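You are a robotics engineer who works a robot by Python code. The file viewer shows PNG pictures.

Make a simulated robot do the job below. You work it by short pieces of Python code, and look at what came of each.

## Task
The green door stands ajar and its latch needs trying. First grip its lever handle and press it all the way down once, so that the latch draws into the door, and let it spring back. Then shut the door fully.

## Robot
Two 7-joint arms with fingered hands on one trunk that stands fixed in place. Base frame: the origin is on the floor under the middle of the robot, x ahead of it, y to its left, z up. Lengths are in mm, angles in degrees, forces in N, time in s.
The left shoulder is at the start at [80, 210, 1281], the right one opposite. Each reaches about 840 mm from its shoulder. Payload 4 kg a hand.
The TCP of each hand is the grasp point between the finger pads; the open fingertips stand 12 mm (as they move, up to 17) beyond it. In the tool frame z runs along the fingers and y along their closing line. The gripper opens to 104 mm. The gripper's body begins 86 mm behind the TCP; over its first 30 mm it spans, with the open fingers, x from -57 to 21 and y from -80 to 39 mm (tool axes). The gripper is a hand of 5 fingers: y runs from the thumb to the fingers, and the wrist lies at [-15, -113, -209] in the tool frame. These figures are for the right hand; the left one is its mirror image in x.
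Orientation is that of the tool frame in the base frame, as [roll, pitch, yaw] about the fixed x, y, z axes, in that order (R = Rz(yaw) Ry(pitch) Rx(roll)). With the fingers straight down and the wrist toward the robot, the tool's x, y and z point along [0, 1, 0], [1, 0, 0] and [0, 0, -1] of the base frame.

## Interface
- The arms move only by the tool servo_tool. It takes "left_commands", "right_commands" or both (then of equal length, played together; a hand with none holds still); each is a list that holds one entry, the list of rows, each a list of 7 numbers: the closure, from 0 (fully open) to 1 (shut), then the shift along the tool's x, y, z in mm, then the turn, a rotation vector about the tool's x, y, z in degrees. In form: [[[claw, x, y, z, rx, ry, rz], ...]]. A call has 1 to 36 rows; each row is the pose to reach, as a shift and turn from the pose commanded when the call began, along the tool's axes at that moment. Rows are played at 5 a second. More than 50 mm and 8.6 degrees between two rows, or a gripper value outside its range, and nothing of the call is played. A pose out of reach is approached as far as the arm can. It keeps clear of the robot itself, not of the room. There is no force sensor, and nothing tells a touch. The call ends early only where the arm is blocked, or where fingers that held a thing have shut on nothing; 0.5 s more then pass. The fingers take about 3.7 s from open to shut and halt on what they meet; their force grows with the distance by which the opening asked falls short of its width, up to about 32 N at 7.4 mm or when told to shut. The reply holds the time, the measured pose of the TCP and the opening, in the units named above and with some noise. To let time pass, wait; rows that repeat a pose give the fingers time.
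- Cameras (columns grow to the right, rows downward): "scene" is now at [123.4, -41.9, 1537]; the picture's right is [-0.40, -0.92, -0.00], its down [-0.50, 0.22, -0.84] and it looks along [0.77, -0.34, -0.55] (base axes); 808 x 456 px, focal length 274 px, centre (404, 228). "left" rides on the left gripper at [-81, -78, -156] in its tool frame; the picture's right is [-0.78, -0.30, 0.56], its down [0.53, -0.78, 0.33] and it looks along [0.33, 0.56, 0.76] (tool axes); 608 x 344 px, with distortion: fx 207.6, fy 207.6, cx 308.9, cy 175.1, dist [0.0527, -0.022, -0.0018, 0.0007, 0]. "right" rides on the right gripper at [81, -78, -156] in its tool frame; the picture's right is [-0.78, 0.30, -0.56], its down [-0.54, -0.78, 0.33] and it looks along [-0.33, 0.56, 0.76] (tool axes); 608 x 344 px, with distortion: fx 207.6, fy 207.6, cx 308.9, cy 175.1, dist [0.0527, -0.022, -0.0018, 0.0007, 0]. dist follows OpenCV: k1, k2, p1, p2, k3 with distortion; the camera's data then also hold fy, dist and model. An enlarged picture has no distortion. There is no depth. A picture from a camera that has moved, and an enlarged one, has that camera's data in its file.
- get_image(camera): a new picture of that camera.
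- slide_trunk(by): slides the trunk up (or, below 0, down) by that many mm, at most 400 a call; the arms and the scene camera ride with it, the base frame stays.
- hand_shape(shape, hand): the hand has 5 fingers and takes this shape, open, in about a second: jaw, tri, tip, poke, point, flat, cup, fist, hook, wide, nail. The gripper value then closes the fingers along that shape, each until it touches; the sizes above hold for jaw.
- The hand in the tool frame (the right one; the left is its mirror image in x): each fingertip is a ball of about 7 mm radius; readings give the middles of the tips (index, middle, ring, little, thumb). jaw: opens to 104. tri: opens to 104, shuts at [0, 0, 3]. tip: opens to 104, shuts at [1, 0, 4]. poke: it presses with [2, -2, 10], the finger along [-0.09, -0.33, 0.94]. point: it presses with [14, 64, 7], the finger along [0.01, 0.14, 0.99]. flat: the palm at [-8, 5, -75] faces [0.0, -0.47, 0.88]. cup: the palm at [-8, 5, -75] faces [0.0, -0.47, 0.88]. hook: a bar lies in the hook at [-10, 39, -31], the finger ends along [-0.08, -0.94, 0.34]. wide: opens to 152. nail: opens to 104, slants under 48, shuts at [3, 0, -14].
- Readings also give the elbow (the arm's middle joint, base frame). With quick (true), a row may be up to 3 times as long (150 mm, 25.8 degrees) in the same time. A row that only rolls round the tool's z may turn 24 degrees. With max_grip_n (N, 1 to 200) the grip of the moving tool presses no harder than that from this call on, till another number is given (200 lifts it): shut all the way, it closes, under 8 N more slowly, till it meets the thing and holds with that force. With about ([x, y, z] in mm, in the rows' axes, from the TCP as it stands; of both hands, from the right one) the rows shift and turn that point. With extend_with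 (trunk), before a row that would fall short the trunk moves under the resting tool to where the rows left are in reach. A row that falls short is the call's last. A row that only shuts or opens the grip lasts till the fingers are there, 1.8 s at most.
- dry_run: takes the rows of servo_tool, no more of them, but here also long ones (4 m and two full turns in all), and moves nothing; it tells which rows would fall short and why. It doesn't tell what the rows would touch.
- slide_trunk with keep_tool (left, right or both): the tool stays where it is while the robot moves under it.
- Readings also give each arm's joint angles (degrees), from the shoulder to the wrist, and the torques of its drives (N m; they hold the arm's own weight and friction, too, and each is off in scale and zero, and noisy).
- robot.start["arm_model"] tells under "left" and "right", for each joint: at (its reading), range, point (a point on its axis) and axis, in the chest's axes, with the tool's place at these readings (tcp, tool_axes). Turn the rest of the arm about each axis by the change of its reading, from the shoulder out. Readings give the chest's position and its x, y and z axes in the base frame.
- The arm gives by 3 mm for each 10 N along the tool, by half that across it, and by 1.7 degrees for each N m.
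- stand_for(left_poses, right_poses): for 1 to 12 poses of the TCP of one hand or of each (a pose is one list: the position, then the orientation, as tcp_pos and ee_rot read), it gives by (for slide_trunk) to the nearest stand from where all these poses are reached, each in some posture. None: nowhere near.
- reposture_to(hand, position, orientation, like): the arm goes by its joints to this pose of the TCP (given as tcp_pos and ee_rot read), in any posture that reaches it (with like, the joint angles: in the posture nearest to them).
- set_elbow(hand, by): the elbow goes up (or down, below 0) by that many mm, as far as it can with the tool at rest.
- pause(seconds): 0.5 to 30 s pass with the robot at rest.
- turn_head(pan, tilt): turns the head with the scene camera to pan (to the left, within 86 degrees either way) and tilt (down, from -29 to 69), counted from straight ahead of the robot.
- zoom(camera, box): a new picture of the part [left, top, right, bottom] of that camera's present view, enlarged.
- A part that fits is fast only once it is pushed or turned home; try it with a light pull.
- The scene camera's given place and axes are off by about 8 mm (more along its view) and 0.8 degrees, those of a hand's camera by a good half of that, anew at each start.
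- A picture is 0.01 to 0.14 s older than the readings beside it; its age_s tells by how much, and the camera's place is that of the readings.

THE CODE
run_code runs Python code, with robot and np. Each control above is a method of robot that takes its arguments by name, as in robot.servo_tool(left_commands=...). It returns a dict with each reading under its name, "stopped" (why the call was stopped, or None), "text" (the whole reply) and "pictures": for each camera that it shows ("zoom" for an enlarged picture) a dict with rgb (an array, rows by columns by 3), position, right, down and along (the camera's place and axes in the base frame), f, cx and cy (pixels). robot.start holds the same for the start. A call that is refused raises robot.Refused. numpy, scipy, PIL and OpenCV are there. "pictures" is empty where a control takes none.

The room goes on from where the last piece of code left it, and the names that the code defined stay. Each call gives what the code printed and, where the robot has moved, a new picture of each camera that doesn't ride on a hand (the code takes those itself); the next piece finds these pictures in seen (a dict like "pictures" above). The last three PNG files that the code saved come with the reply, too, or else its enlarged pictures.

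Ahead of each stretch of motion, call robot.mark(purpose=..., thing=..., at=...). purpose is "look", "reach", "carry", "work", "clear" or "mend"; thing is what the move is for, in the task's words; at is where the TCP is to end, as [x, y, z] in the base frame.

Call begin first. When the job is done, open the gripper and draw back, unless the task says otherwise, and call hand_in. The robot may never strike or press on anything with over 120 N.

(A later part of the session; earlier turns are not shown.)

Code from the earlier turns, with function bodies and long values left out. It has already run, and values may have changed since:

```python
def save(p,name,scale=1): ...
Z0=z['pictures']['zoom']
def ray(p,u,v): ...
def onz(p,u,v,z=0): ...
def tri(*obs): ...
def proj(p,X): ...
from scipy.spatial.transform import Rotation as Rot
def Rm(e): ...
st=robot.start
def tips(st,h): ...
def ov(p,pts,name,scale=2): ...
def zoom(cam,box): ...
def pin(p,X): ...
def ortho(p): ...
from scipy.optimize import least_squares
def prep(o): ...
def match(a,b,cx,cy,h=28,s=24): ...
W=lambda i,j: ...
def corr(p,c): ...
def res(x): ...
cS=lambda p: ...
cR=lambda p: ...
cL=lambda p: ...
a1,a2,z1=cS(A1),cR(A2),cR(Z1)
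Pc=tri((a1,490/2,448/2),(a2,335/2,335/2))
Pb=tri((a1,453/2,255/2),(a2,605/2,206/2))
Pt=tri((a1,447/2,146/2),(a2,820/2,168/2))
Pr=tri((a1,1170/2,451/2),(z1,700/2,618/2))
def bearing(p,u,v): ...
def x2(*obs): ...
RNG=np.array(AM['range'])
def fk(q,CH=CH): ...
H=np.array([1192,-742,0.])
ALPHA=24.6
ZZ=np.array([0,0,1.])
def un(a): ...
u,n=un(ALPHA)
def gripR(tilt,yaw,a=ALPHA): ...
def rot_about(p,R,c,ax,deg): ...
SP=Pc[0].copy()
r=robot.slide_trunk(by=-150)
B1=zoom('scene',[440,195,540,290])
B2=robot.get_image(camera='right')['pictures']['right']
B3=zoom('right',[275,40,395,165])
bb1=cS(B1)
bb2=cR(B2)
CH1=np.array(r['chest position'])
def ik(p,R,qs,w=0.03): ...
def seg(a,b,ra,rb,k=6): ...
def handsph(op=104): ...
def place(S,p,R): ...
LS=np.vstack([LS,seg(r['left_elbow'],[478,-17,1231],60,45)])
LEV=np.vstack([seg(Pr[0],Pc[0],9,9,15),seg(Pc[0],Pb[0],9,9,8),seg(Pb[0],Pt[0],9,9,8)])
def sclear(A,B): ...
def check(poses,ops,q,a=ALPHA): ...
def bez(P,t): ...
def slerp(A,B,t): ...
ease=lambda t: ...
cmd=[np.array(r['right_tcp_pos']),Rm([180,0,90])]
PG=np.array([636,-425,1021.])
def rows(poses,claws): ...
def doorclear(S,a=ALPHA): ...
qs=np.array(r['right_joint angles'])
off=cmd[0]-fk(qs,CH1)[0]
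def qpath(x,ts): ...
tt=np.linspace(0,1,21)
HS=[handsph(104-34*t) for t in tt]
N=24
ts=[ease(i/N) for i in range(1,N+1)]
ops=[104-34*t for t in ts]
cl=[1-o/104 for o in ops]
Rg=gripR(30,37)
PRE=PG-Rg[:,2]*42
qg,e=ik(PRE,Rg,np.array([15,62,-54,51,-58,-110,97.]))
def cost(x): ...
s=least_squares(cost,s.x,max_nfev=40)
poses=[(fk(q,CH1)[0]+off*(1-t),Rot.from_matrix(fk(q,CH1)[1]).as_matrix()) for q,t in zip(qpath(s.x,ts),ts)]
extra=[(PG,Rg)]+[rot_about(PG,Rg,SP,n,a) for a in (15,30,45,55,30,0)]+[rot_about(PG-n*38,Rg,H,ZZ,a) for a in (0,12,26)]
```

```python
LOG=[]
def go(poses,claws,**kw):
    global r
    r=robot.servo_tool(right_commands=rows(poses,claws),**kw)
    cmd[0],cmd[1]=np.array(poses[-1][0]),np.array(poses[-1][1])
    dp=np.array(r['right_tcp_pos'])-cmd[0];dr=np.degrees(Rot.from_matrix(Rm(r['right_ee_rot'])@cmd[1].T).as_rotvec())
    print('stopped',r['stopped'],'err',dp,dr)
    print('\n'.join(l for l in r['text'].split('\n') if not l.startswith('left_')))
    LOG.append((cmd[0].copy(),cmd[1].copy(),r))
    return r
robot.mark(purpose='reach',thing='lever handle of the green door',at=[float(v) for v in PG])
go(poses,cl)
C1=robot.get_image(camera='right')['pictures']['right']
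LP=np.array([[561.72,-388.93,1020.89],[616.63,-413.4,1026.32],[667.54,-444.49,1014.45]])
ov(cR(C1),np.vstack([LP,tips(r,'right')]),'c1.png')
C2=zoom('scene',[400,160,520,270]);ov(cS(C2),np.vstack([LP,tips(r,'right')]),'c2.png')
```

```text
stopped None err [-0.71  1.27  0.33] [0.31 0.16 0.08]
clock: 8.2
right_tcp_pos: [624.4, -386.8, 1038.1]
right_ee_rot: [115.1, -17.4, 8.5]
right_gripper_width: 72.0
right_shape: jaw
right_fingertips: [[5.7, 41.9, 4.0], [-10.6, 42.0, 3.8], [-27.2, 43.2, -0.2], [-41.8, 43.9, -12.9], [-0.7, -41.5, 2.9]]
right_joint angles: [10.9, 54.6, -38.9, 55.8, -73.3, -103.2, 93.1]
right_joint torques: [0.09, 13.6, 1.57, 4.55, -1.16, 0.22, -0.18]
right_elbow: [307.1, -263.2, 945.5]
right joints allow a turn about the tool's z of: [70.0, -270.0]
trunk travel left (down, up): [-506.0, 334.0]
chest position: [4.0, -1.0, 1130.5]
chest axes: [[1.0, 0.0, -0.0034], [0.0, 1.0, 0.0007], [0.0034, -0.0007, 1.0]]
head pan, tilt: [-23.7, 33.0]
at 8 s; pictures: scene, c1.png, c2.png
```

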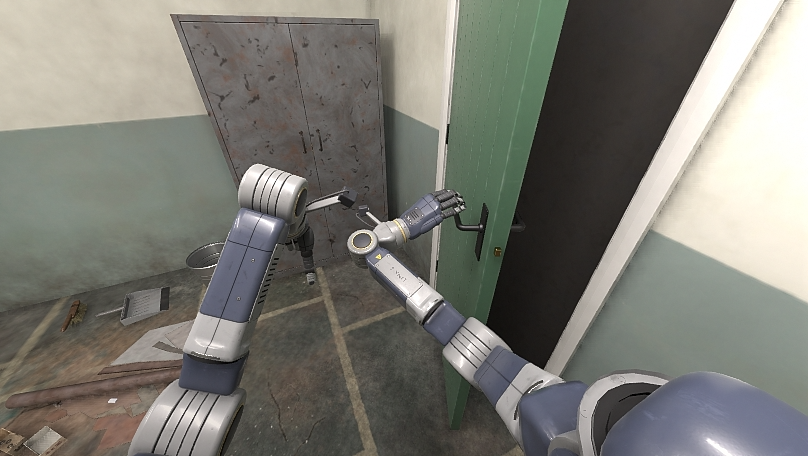

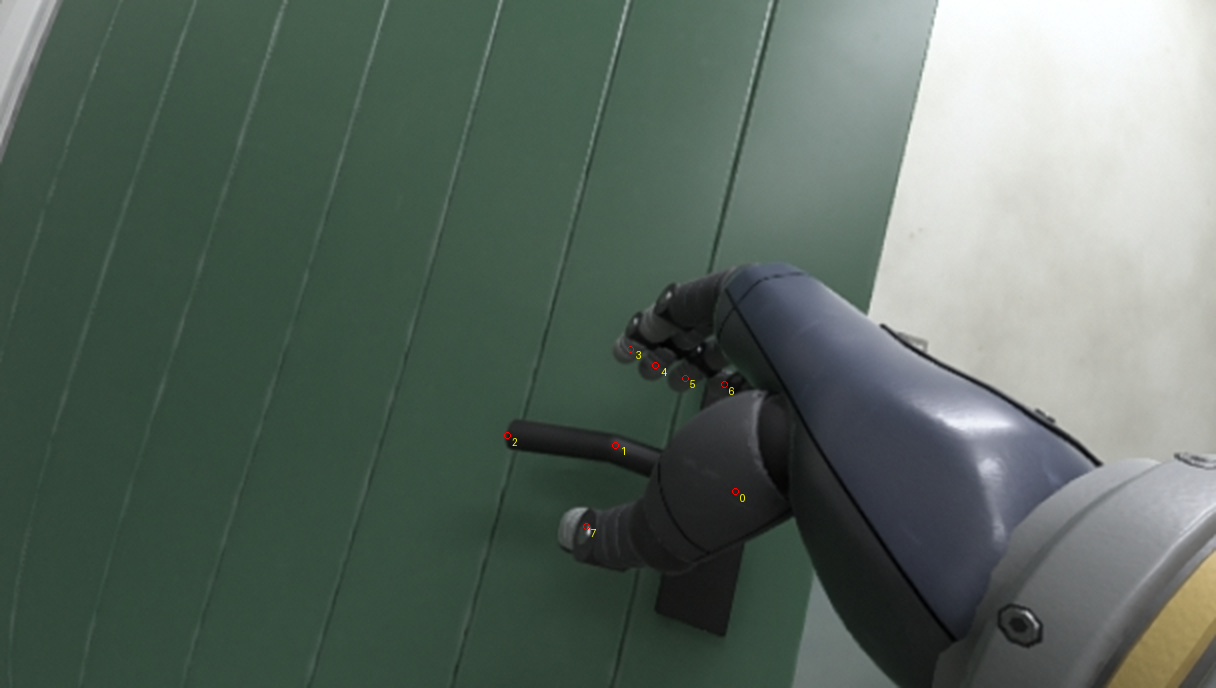

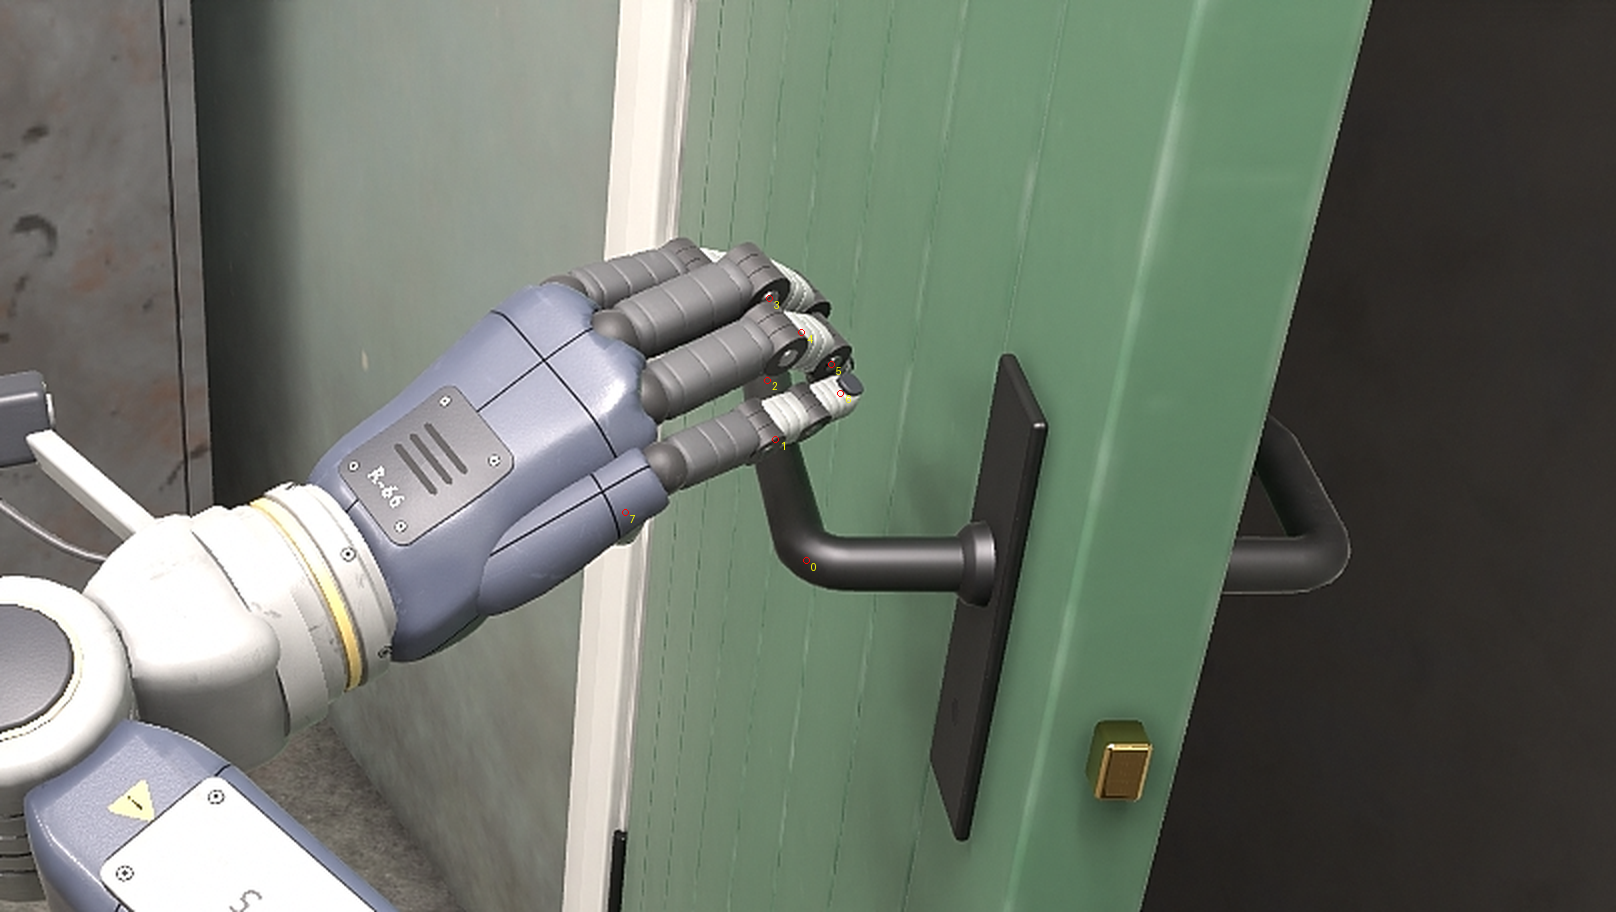

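```python
F1=zoom('scene',[560,130,700,300]);save(F1,'f1.png',2)
LATCH0=zoom('scene',[450,205,530,281])
G=np.array([636,-425.2,1021.8])+Rg[:,2]*4
poses=[(cmd[0]+(G-cmd[0])*t,Rg) for t in (0.2,0.45,0.7,0.9,1,1)]
go(poses,[0.36,0.41,0.46,0.51,0.56,1.0])
D1=zoom('right',[230,110,420,270]);ov(cR(D1),np.vstack([LP,tips(r,'right')]),'d1.png')
D2=zoom('scene',[420,175,530,275]);ov(cS(D2),np.vstack([LP,tips(r,'right')]),'d2.png')
```

```text
stopped None err [-1.74 -1.08 -3.7 ] [0.5  0.19 0.04]
clock: 12.5
right_tcp_pos: [635.3, -429.8, 1016.5]
right_ee_rot: [115.3, -17.4, 8.4]
right_gripper_width: 4.4
right_shape: jaw
right_fingertips: [[7.0, 12.2, 3.6], [-11.0, -0.5, 1.1], [-26.4, 4.6, -0.5], [-42.5, 7.1, -12.1], [-0.1, -9.2, 1.9]]
right_joint angles: [14.2, 54.3, -38.0, 51.8, -72.5, -98.4, 97.8]
right_joint torques: [-0.36, 19.66, 0.16, 7.58, -3.6, 1.18, 0.15]
right_elbow: [304.7, -282.6, 943.2]
right joints allow a turn about the tool's z of: [50.0, -250.0]
trunk travel left (down, up): [-506.0, 334.0]
chest position: [6.1, -2.1, 1130.2]
chest axes: [[1.0, -0.0002, -0.0046], [0.0002, 1.0, 0.002], [0.0046, -0.002, 1.0]]
head pan, tilt: [-23.7, 33.0]
at 13 s; pictures: scene, f1.png, d1.png, d2.png
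```

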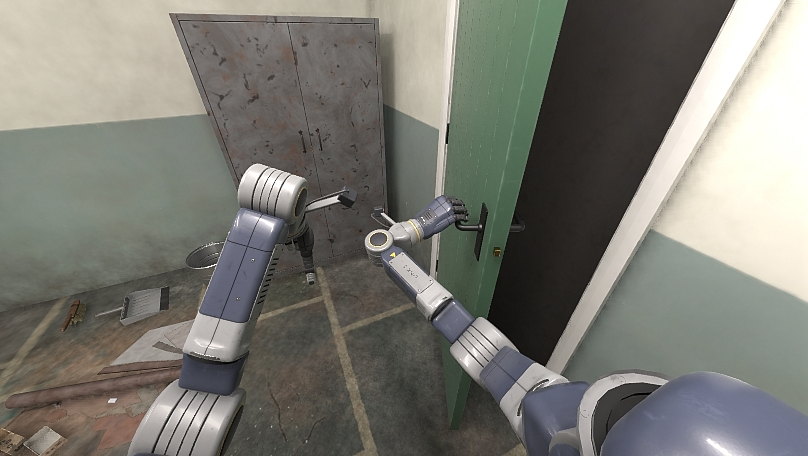

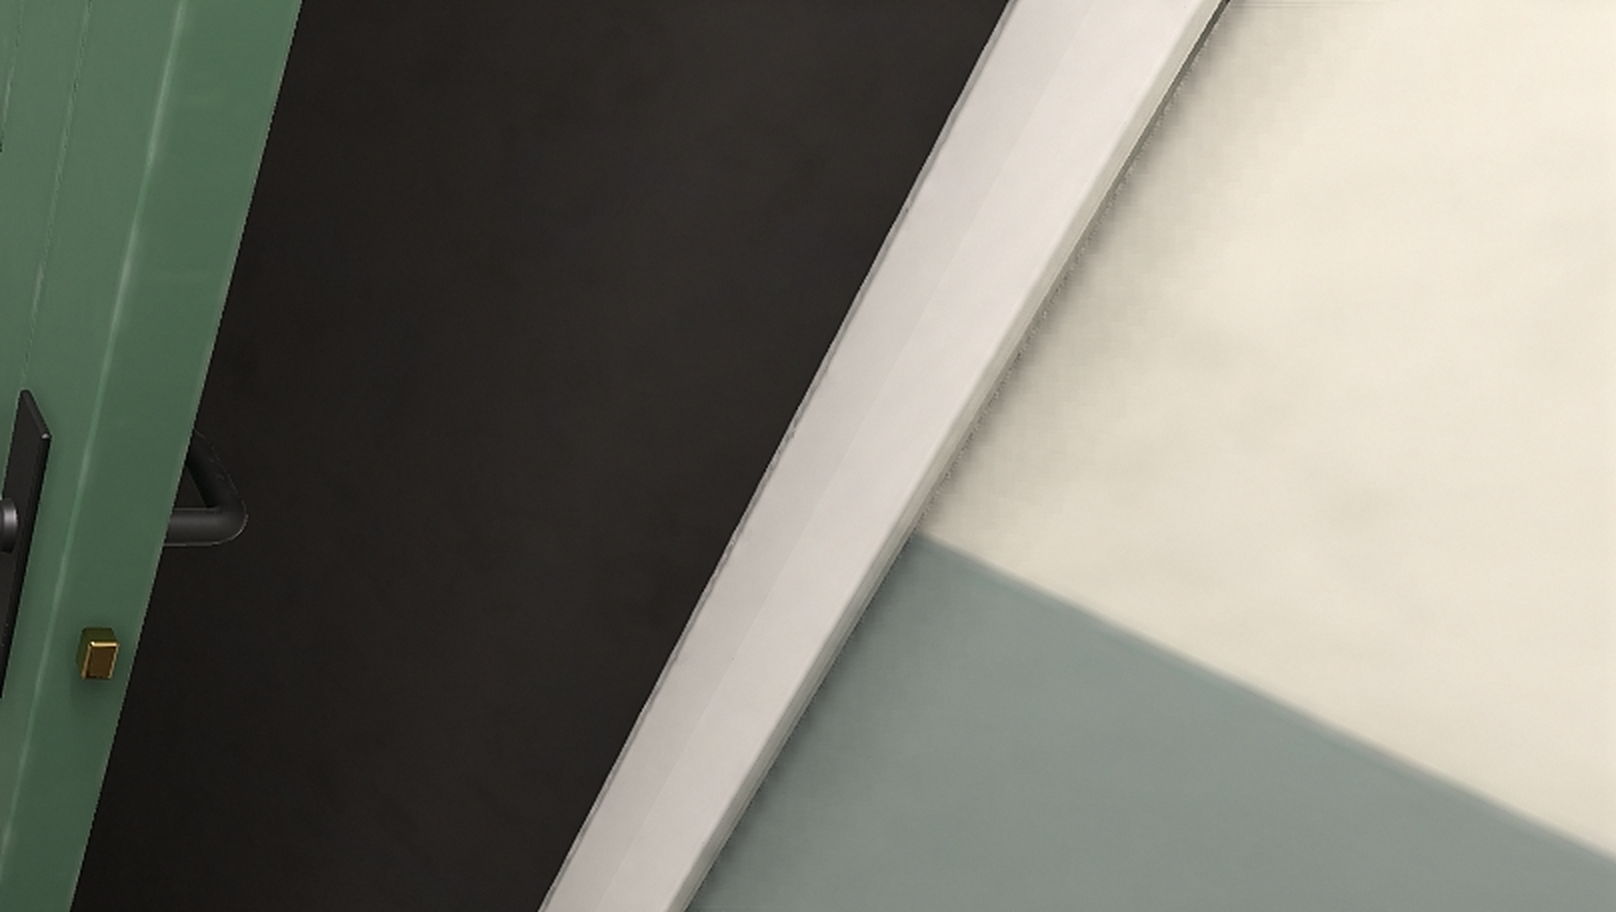

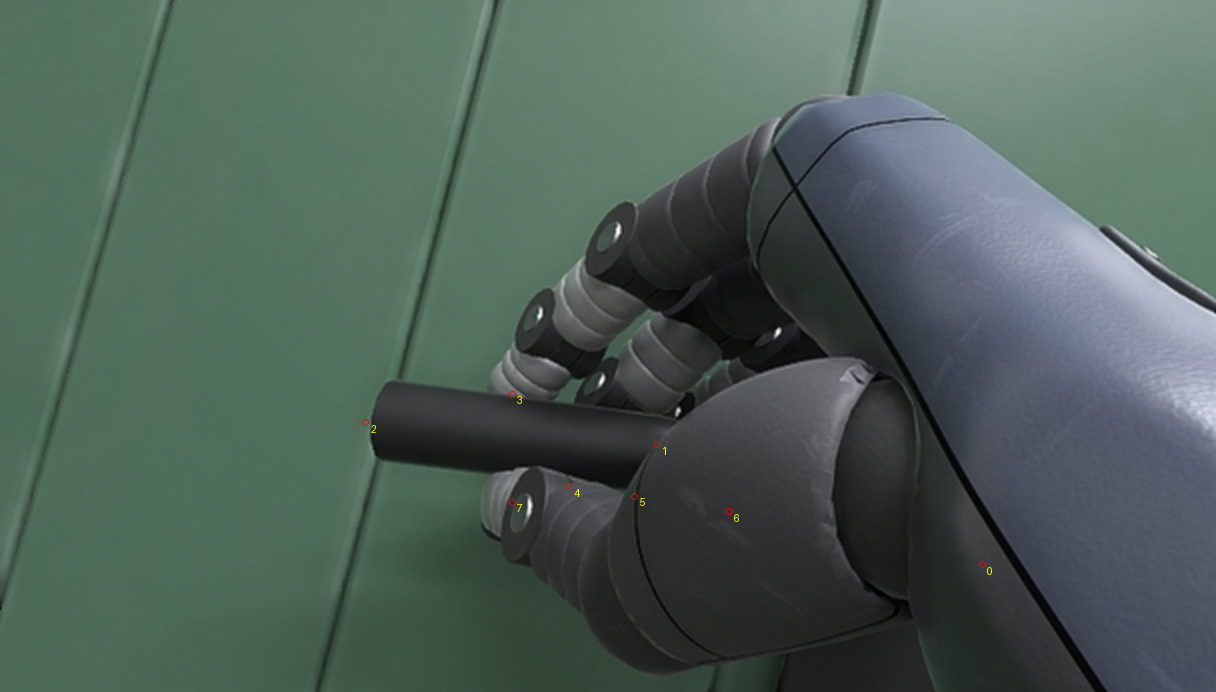

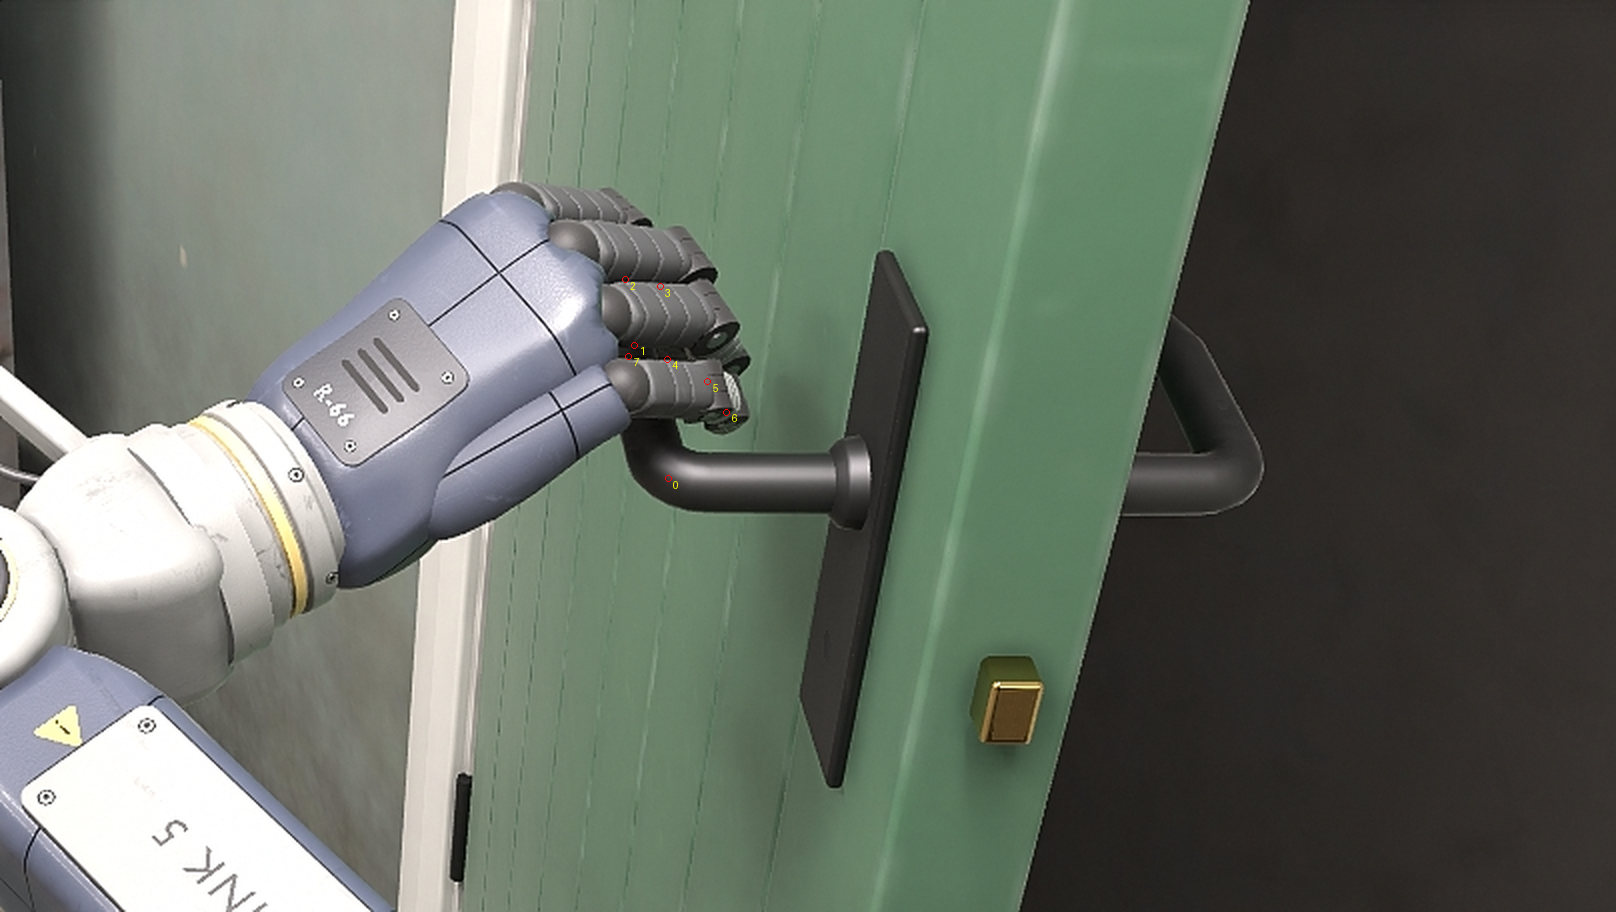

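```python
SP=np.array([560.5,-388.5,1022.]);G0=(cmd[0].copy(),cmd[1].copy())
pr=lambda a:rot_about(G0[0],G0[1],SP,n,a)
robot.mark(purpose='work',thing='lever handle: press it all the way down',at=[float(v) for v in pr(45)[0]])
go([pr(a) for a in (2,5,9,13,17,21,25,28,30)],[1]*9)
def look(tag):
    a=zoom('right',[230,110,420,270]);save(a,tag+'r.png',2)
    b=zoom('scene',[420,190,530,290]);save(b,tag+'s.png',2)
    return a,b
E1=look('e1')
```

```text
stopped None err [-1.4   1.73  2.82] [ 0.04 -0.07 -0.06]
clock: 14.8
right_tcp_pos: [624.3, -421.8, 980.1]
right_ee_rot: [130.8, 7.9, 7.1]
right_gripper_width: 1.1
right_shape: jaw
right_fingertips: [[7.7, 8.0, 4.2], [-11.0, 0.0, 1.9], [-27.5, -0.3, 0.2], [-41.8, 1.4, -12.7], [0.6, 1.4, -1.7]]
right_joint angles: [12.6, 54.9, -32.8, 55.4, -61.1, -98.7, 68.8]
right_joint torques: [0.73, 11.97, 0.89, 3.58, -0.81, -0.03, -0.15]
right_elbow: [308.1, -272.5, 943.4]
right joints allow a turn about the tool's z of: [40.0, -180.0]
trunk travel left (down, up): [-506.0, 334.0]
chest position: [4.1, 0.1, 1131.0]
chest axes: [[1.0, 0.0001, -0.0032], [-0.0001, 1.0, 0.0006], [0.0032, -0.0006, 1.0]]
head pan, tilt: [-23.7, 33.0]
at 15 s; pictures: scene, e1r.png, e1s.png
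```

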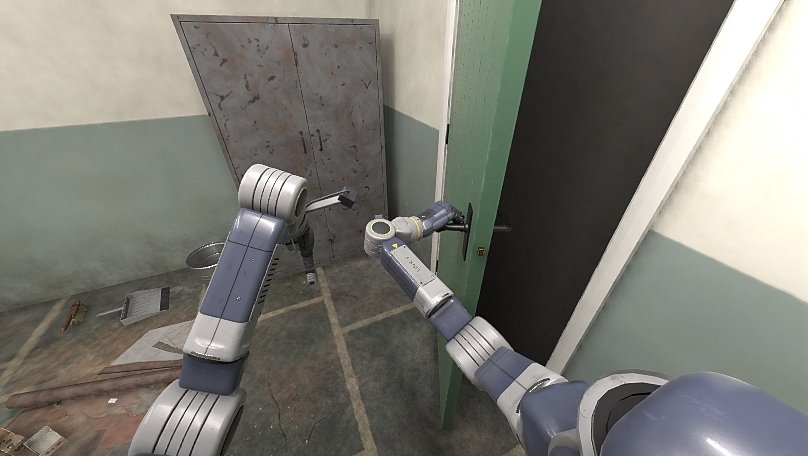

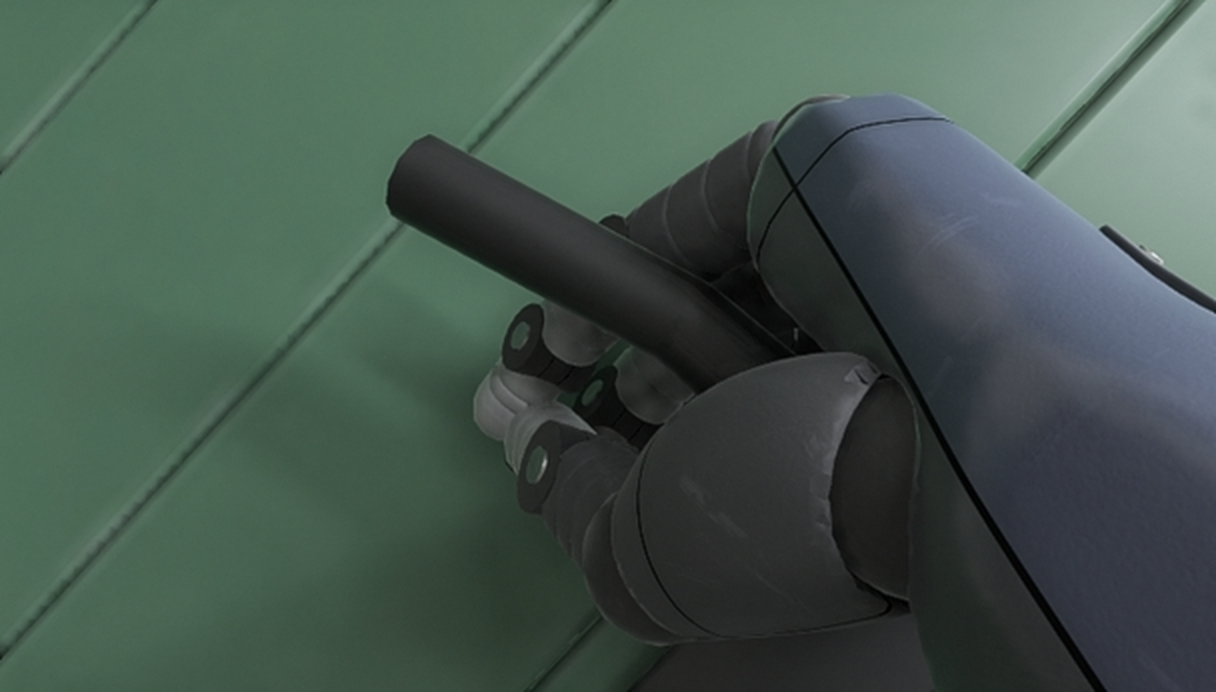

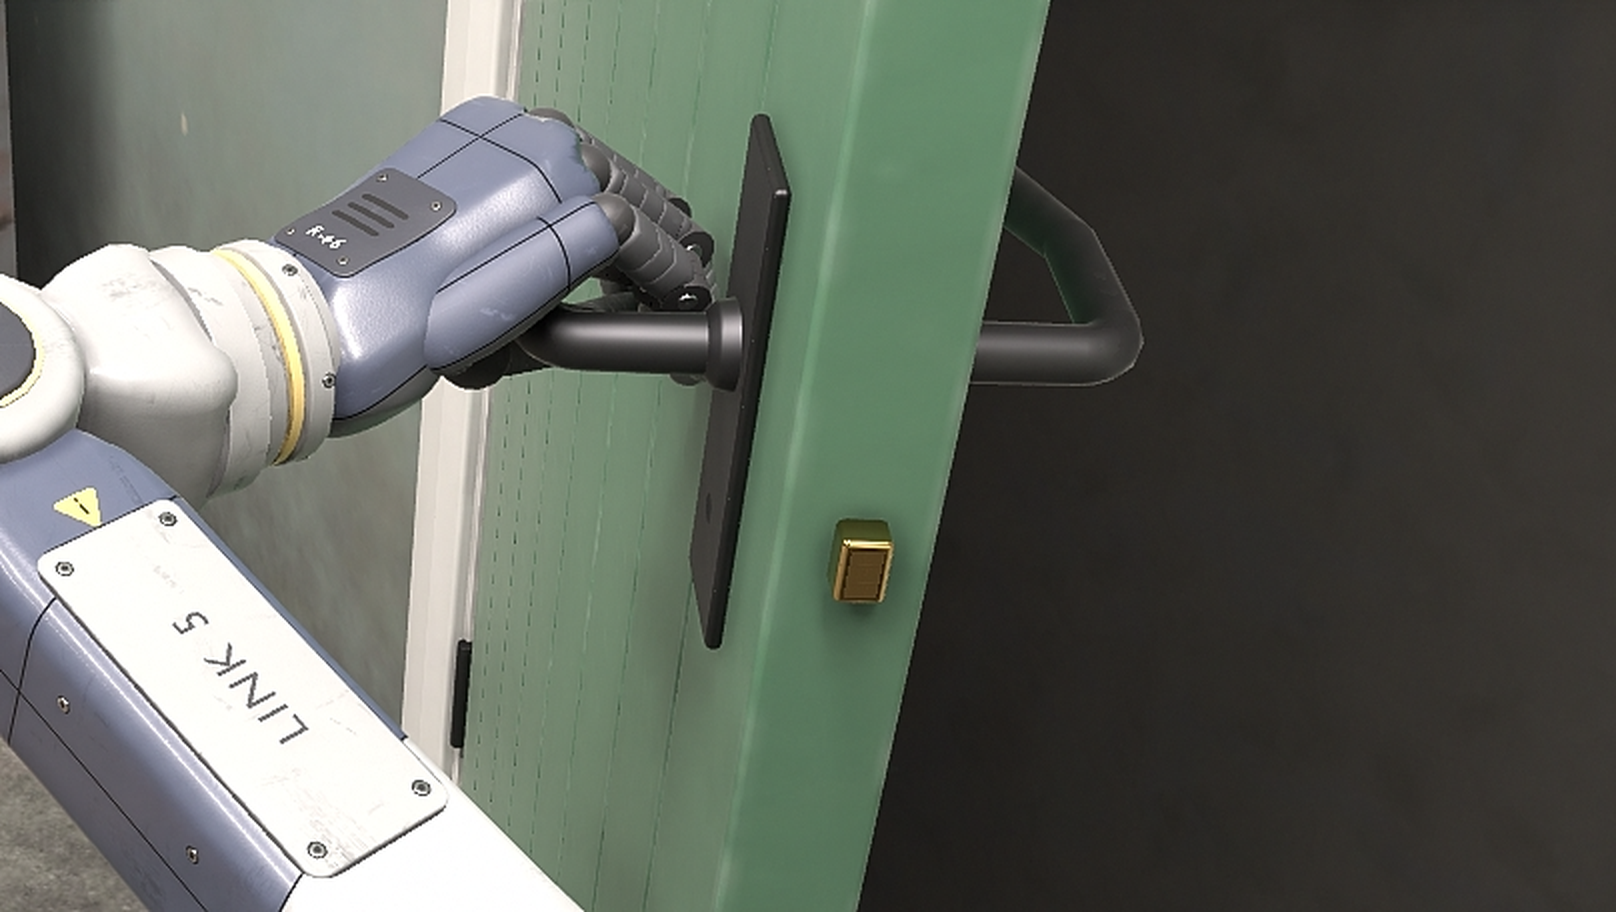

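```python
LPr=LP.copy();NM=(58.3-93.1)/2
LPr=LP-2*np.outer((LP-H)@n-NM,n)+(-7.3)*u+[0,0,5]
def model(P,da,th):
    Q=Rot.from_rotvec(n*np.radians(th));D=Rot.from_rotvec(-ZZ*np.radians(da))
    return H+D.apply(SP+Q.apply(P-SP)-H)
LATCH=np.array([463.46,-428.6,1001.44])
er,es=cR(E1[0]),cS(E1[1])
def f(x):
    M=model(LP,*x)
    return np.r_[(pin(er,M[2])[0]*2-[402,178])/5,(pin(er,M[1])[0]*2-[685,322])/8,(pin(es,model(LATCH,x[0],0))[0]*2-[863,572])[0]/3]
s=least_squares(f,[3,8]);print(s.x,s.fun);DA,TH=s.x
pm,Rmm=np.array(r['right_tcp_pos']),Rm(r['right_ee_rot'])
print('lever in tool',(model(LP,DA,TH)-pm)@Rmm)
r1=LOG[1][2];print('lever in tool at first grip',(model(LP,0.15,0)-r1['right_tcp_pos'])@Rm(r1['right_ee_rot']))
def ontoolx(p,uu,vv,x,pm=pm,Rmm=Rmm):
    o,d=ray(p,uu/2,vv/2);o=(o-pm)@Rmm;d=d@Rmm;return o+d*(x-o[0])/d[0]
print('idx DIP',ontoolx(er,521,336,16),'thumb IP',ontoolx(er,538,465,10),'thumb MCP',ontoolx(er,660,550,3),'thumb base',ontoolx(er,860,480,5))
d1=cR(D1);a=(np.array(r1['right_tcp_pos']),Rm(r1['right_ee_rot']))
print('first: idx DIP',ontoolx(d1,533,318,16,*a),'PIP',ontoolx(d1,609,236,17,*a),'MCP',ontoolx(d1,800,160,11,*a),'thumb IP',ontoolx(d1,520,513,10,*a),'mid DIP',ontoolx(d1,594,385,-3,*a))
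ov(es,np.vstack([model(LP,DA,TH),model(LPr,DA,TH),tips(r,'right')]),'e1s.png')
K1=zoom('scene',[400,195,480,245]);save(K1,'k1.png',2)
K2=robot.get_image(camera='left')['pictures']['left'];save(K2,'k2.png',2)
```

```text
[2.76 5.94] [-1.61 -0.44  1.29 -0.85  0.5 ]
lever in tool [[-42.05 -17.76 -74.47]
 [  7.69   8.83 -52.97]
 [ 53.3   25.05 -16.14]]
lever in tool at first grip [[-61.35  -0.97 -57.81]
 [-11.38   3.85 -24.29]
 [ 28.7   -2.38  21.03]]
idx DIP [ 16.    14.28 -10.95] thumb IP [ 10.   -13.02 -22.77] thumb MCP [  3.   -28.31 -51.46] thumb base [  5.   -24.84 -86.25]
first: idx DIP [ 16.    20.26 -12.51] PIP [ 17.    30.58 -33.78] MCP [ 11.    30.9  -73.84] thumb IP [ 10.   -19.73 -21.43] mid DIP [ -3.    16.33 -10.3 ]
at 15 s; pictures: e1s.png, k1.png, k2.png
```

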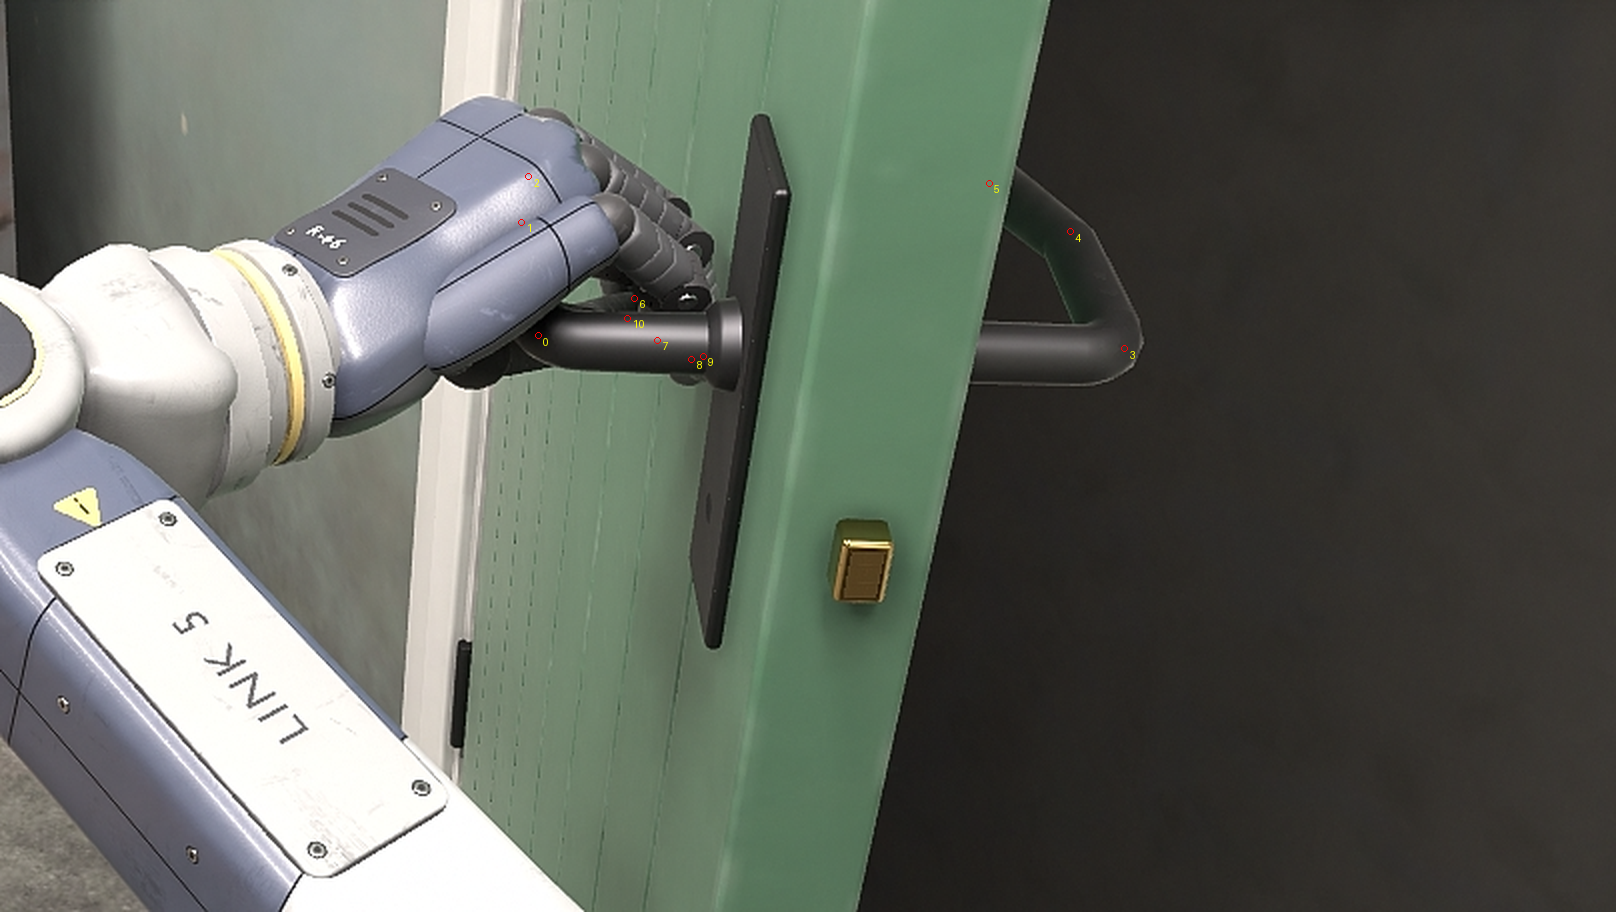

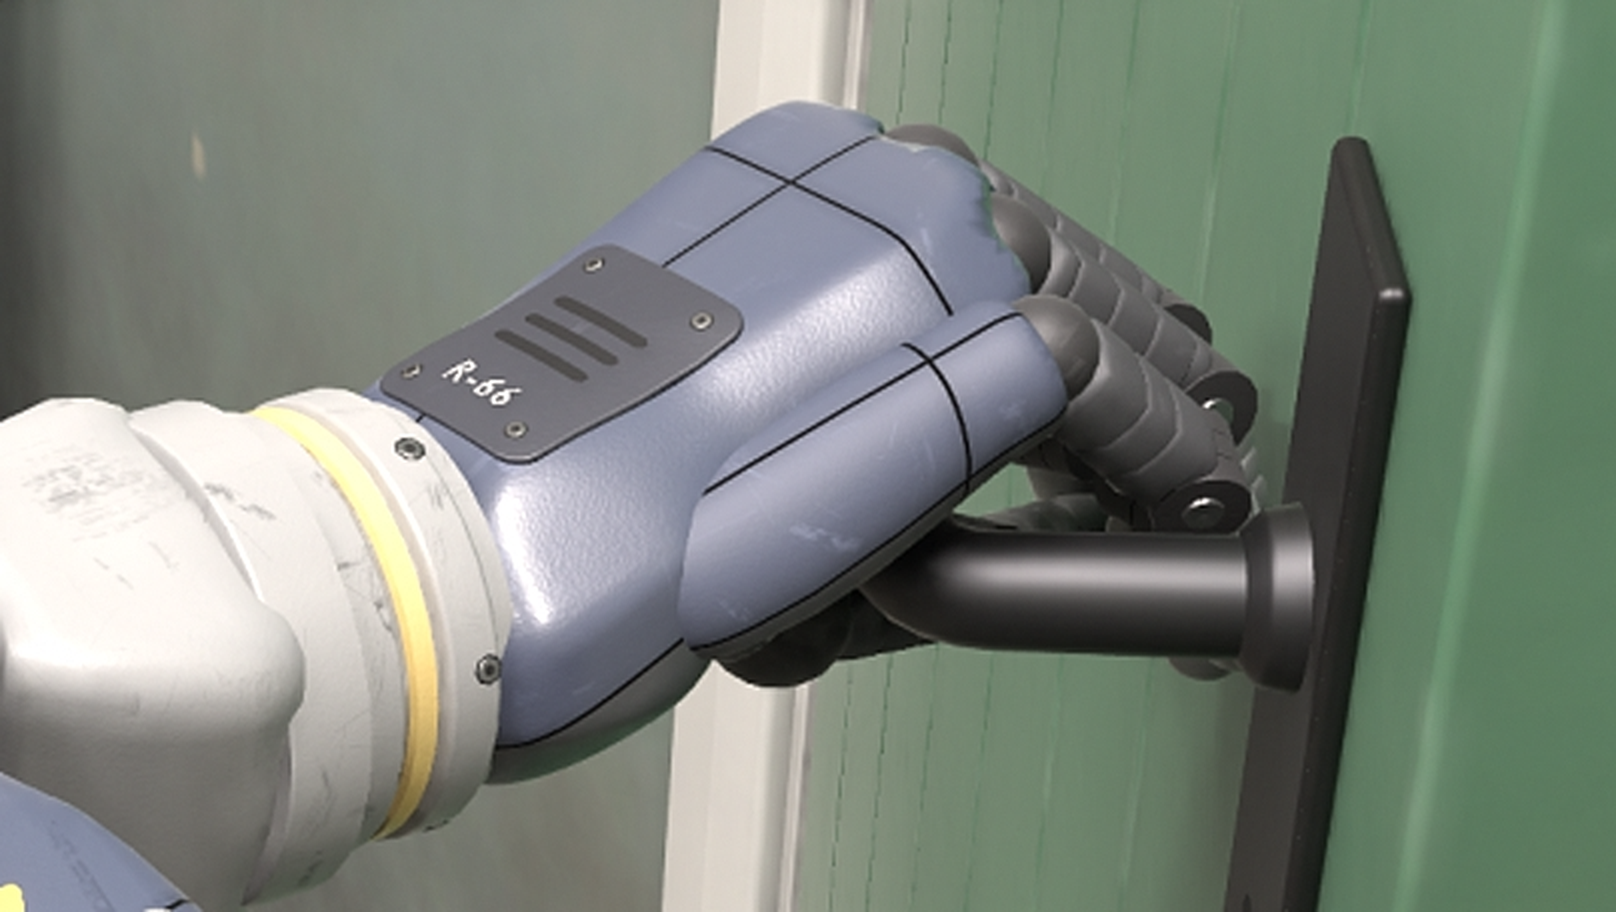

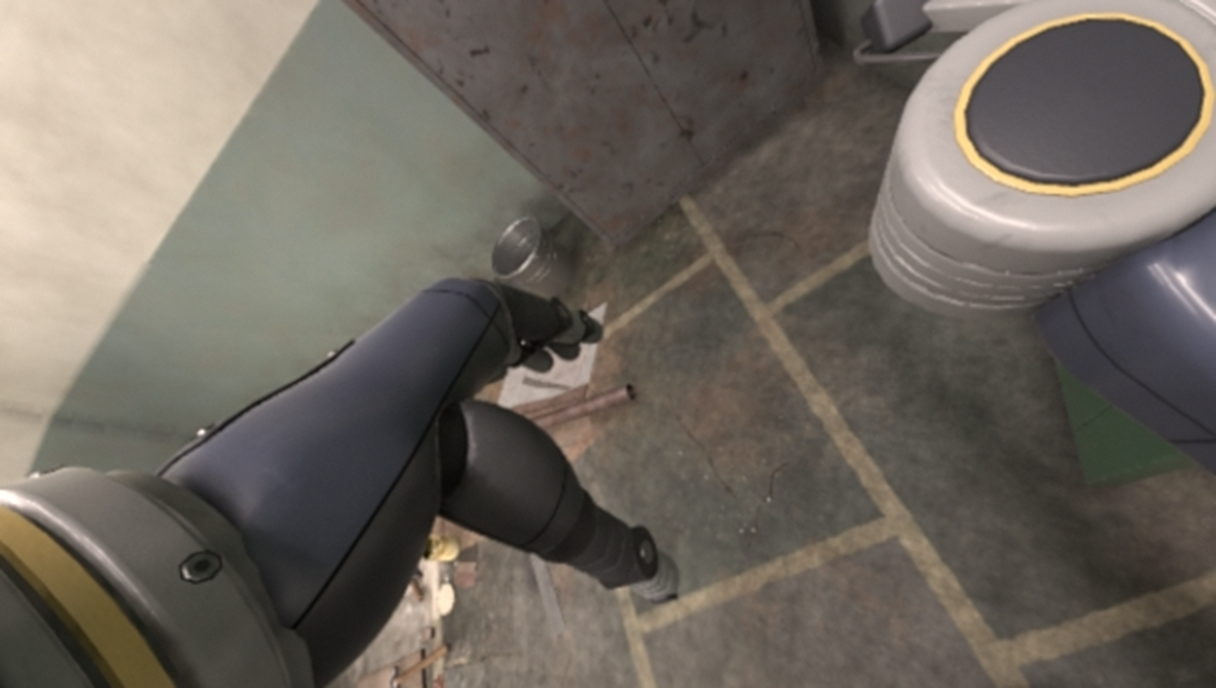

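```python
r0=LOG[0][2];a=(np.array(r0['right_tcp_pos']),Rm(r0['right_ee_rot']));c1=cR(C1)
print('72: DIP',ontoolx(c1,636,324,15,*a),'PIP',ontoolx(c1,667,299,17,*a),'thumb IP',ontoolx(c1,588,528,10,*a))
a=(np.array(st['right_tcp_pos']),Rm(st['right_ee_rot']))
print('104: DIP',ontoolx(z1,792,415,15,*a),'PIP',ontoolx(z1,873,381,17,*a))
def swing(P,da): return rot_about(P[0],P[1],H,-ZZ,da)
PL=LP[1]+(LP[2]-LP[1])*0.5
qn=np.array(r['right_joint angles'])
for da,yaw,tilt in((-5.6,15,0),(-5.6,17,-5),(-4.6,18,0),(-6.6,15,-5)):
    R2=gripR(tilt,yaw);T=(PL-R2[:,2]*1.5,R2)
    print(da,yaw,tilt,'lever in tool',((LP-T[0])@R2).round(0).tolist())
    q,e=ik(*swing(T,da),qn);print('  ',q.round(0),round(e,1),fk(q,CH1)[2][[3,5]].round(0).tolist())
    ps=[swing(pr(22),da-DA),swing(T,da)]+[swing(rot_about(*T,SP,n,a),da) for a in (20,40,55,0)]
    check(ps,[20]*6,qn,ALPHA+da)
    print(robot.dry_run(right_commands=rows(ps,[1]*6))['text'].split('\n')[0])
```

```text
72: DIP [ 15.    43.78 -11.4 ] PIP [ 17.    43.79 -35.62] thumb IP [ 10.   -46.25 -18.49]
104: DIP [ 15.    50.89 -13.56] PIP [ 17.    42.51 -37.28]
-5.6 15 0 lever in tool [[-86.0, 1.0, -25.0], [-28.0, 6.0, -10.0], [28.0, -6.0, 13.0]]
   [  15.   61.  -50.   20.  -82. -103.  100.] 0.0 [[321.0, -291.0, 973.0], [614.0, -273.0, 907.0]]
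0 [ 591. -511.  988.] [ 30.  44. -34.  74. -62. -80.  69.] 0.0 elb [ 241. -318.  902.] door -11 lever -26 left 153
1 [ 614. -483. 1020.] [  15.   60.  -49.   20.  -83. -103.  100.] 0.1 elb [ 321. -290.  972.] door 39 lever -15 left 198
2 [ 609. -481.  989.] [ 23.  52. -52.  41. -81. -94.  75.] 0.0 elb [ 281. -314.  935.] door 39 lever -18 left 193
3 [ 593. -475.  963.] [ 29.  45. -52.  57. -75. -87.  51.] 0.0 elb [ 248. -323.  910.] door 39 lever -24 left 172
4 [ 576. -470.  947.] [ 32.  41. -52.  67. -68. -84.  33.] 0.0 elb [ 230. -324.  898.] door 39 lever -15 left 158
5 [ 614. -483. 1020.] [  16.   61.  -54.   20.  -77. -104.  100.] 0.1 elb [ 322. -295.  976.] door 39 lever -15 left 198
every row is in reach
-5.6 17 -5 lever in tool [[-85.0, 1.0, -27.0], [-27.0, 6.0, -10.0], [27.0, -6.0, 13.0]]
   [  17.   59.  -53.   22.  -85. -102.  100.] 0.0 [[312.0, -300.0, 964.0], [603.0, -283.0, 890.0]]
0 [ 591. -511.  988.] [ 30.  44. -34.  74. -62. -80.  69.] 0.0 elb [ 241. -318.  902.] door -11 lever -26 left 153
1 [ 614. -483. 1020.] [  17.   58.  -52.   22.  -86. -102.  100.] 0.1 elb [ 312. -299.  963.] door 39 lever -14 left 216
2 [ 608. -481.  989.] [ 27.  49. -55.  45. -85. -91.  76.] 0.0 elb [ 266. -325.  926.] door 39 lever -23 left 204
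3 [ 593. -475.  962.] [ 34.  42. -56.  62. -78. -82.  52.] 0.0 elb [ 229. -332.  901.] door 39 lever -22 left 183
4 [ 576. -470.  947.] [ 37.  38. -56.  72. -69. -79.  32.] 0.0 elb [ 210. -331.  889.] door 39 lever -14 left 168
5 [ 614. -483. 1020.] [  18.   59.  -58.   22.  -80. -103.  100.] 0.1 elb [ 314. -305.  969.] door 39 lever -14 left 216
every row is in reach
-4.6 18 0 lever in tool [[-84.0, 1.0, -29.0], [-27.0, 6.0, -11.0], [27.0, -6.0, 14.0]]
   [  15.   60.  -50.   23.  -82. -102.   99.] 0.0 [[318.0, -291.0, 968.0], [611.0, -263.0, 907.0]]
0 [ 595. -500.  988.] [ 28.  45. -35.  72. -63. -83.  70.] 0.0 elb [ 249. -315.  906.] door -11 lever -26 left 145
1 [ 619. -473. 1020.] [  15.   59.  -49.   23.  -83. -102.   99.] 0.1 elb [ 318. -290.  967.] door 37 lever -6 left 190
2 [ 613. -471.  990.] [ 23.  51. -51.  43. -81. -93.  75.] 0.0 elb [ 280. -312.  933.] door 37 lever -15 left 182
3 [ 598. -465.  963.] [ 28.  45. -52.  58. -74. -87.  51.] 0.0 elb [ 250. -319.  910.] door 37 lever -21 left 160
4 [ 581. -459.  947.] [ 30.  42. -51.  67. -67. -85.  33.] 0.0 elb [ 235. -319.  899.] door 37 lever -20 left 146
5 [ 619. -473. 1020.] [  16.   60.  -55.   23.  -78. -103.   99.] 0.1 elb [ 319. -295.  972.] door 37 lever -6 left 190
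every row is in reach
-6.6 15 -5 lever in tool [[-86.0, 1.0, -24.0], [-28.0, 6.0, -9.0], [28.0, -6.0, 12.0]]
   [  18.   59.  -53.   21.  -85. -102.  101.] 0.0 [[312.0, -304.0, 966.0], [603.0, -293.0, 890.0]]
0 [ 587. -521.  988.] [ 32.  43. -34.  75. -62. -78.  68.] 0.0 elb [ 234. -322.  899.] door -11 lever -28 left 162
1 [ 610. -493. 1020.] [  18.   59.  -52.   21.  -86. -102.  101.] 0.1 elb [ 311. -303.  964.] door 40 lever -20 left 225
2 [ 604. -491.  989.] [ 28.  49. -55.  44. -85. -91.  76.] 0.0 elb [ 264. -329.  926.] door 40 lever -17 left 215
3 [ 589. -486.  962.] [ 36.  42. -57.  61. -79. -82.  52.] 0.0 elb [ 225. -336.  901.] door 40 lever -15 left 195
4 [ 572. -480.  947.] [ 40.  38. -57.  72. -71. -78.  33.] 0.0 elb [ 203. -335.  888.] door 40 lever -8 left 181
5 [ 610. -493. 1020.] [  19.   60.  -58.   21.  -80. -103.  101.] 0.1 elb [ 313. -308.  970.] door 40 lever -20 left 225
every row is in reach
at 15 s; pictures: scene
```

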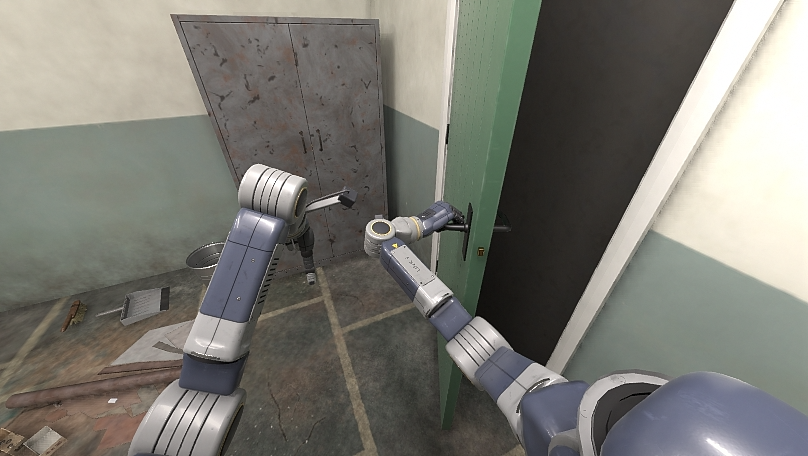

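```python
P0=swing(cmd,-DA);sm=lambda t:3*t*t-2*t**3
N=14
poses=[swing(rot_about(*P0,SP,n,-9*sm(i/N)),DA-8.0*sm(i/N)) for i in range(1,N+1)]
robot.mark(purpose='mend',thing='lever handle: take a firm grip after it slipped into the hand',at=[614,-483,1020])
go(poses,[1]*N)
E2=look('e2')
```

```text
stopped None err [-2.66  2.67  1.4 ] [ 0.26  0.24 -0.28]
clock: 18.1
right_tcp_pos: [590.0, -504.8, 990.5]
right_ee_rot: [126.0, 0.7, 14.5]
right_gripper_width: 4.5
right_shape: jaw
right_fingertips: [[7.2, 3.9, 3.0], [-10.4, 2.3, 3.3], [-27.5, -0.3, 0.2], [-41.6, 2.2, -13.5], [0.3, 0.2, -3.8]]
right_joint angles: [30.9, 43.7, -36.5, 74.9, -62.2, -82.4, 69.1]
right_joint torques: [0.5, 11.59, 1.35, 4.77, -1.19, 0.55, -0.07]
right_elbow: [241.4, -322.3, 902.8]
right joints allow a turn about the tool's z of: [100.0, -250.0]
trunk travel left (down, up): [-506.0, 334.0]
chest position: [4.1, -0.3, 1131.1]
chest axes: [[1.0, 0.0, -0.0032], [0.0, 1.0, 0.001], [0.0032, -0.001, 1.0]]
head pan, tilt: [-23.7, 33.0]
at 18 s; pictures: scene, e2r.png, e2s.png
```

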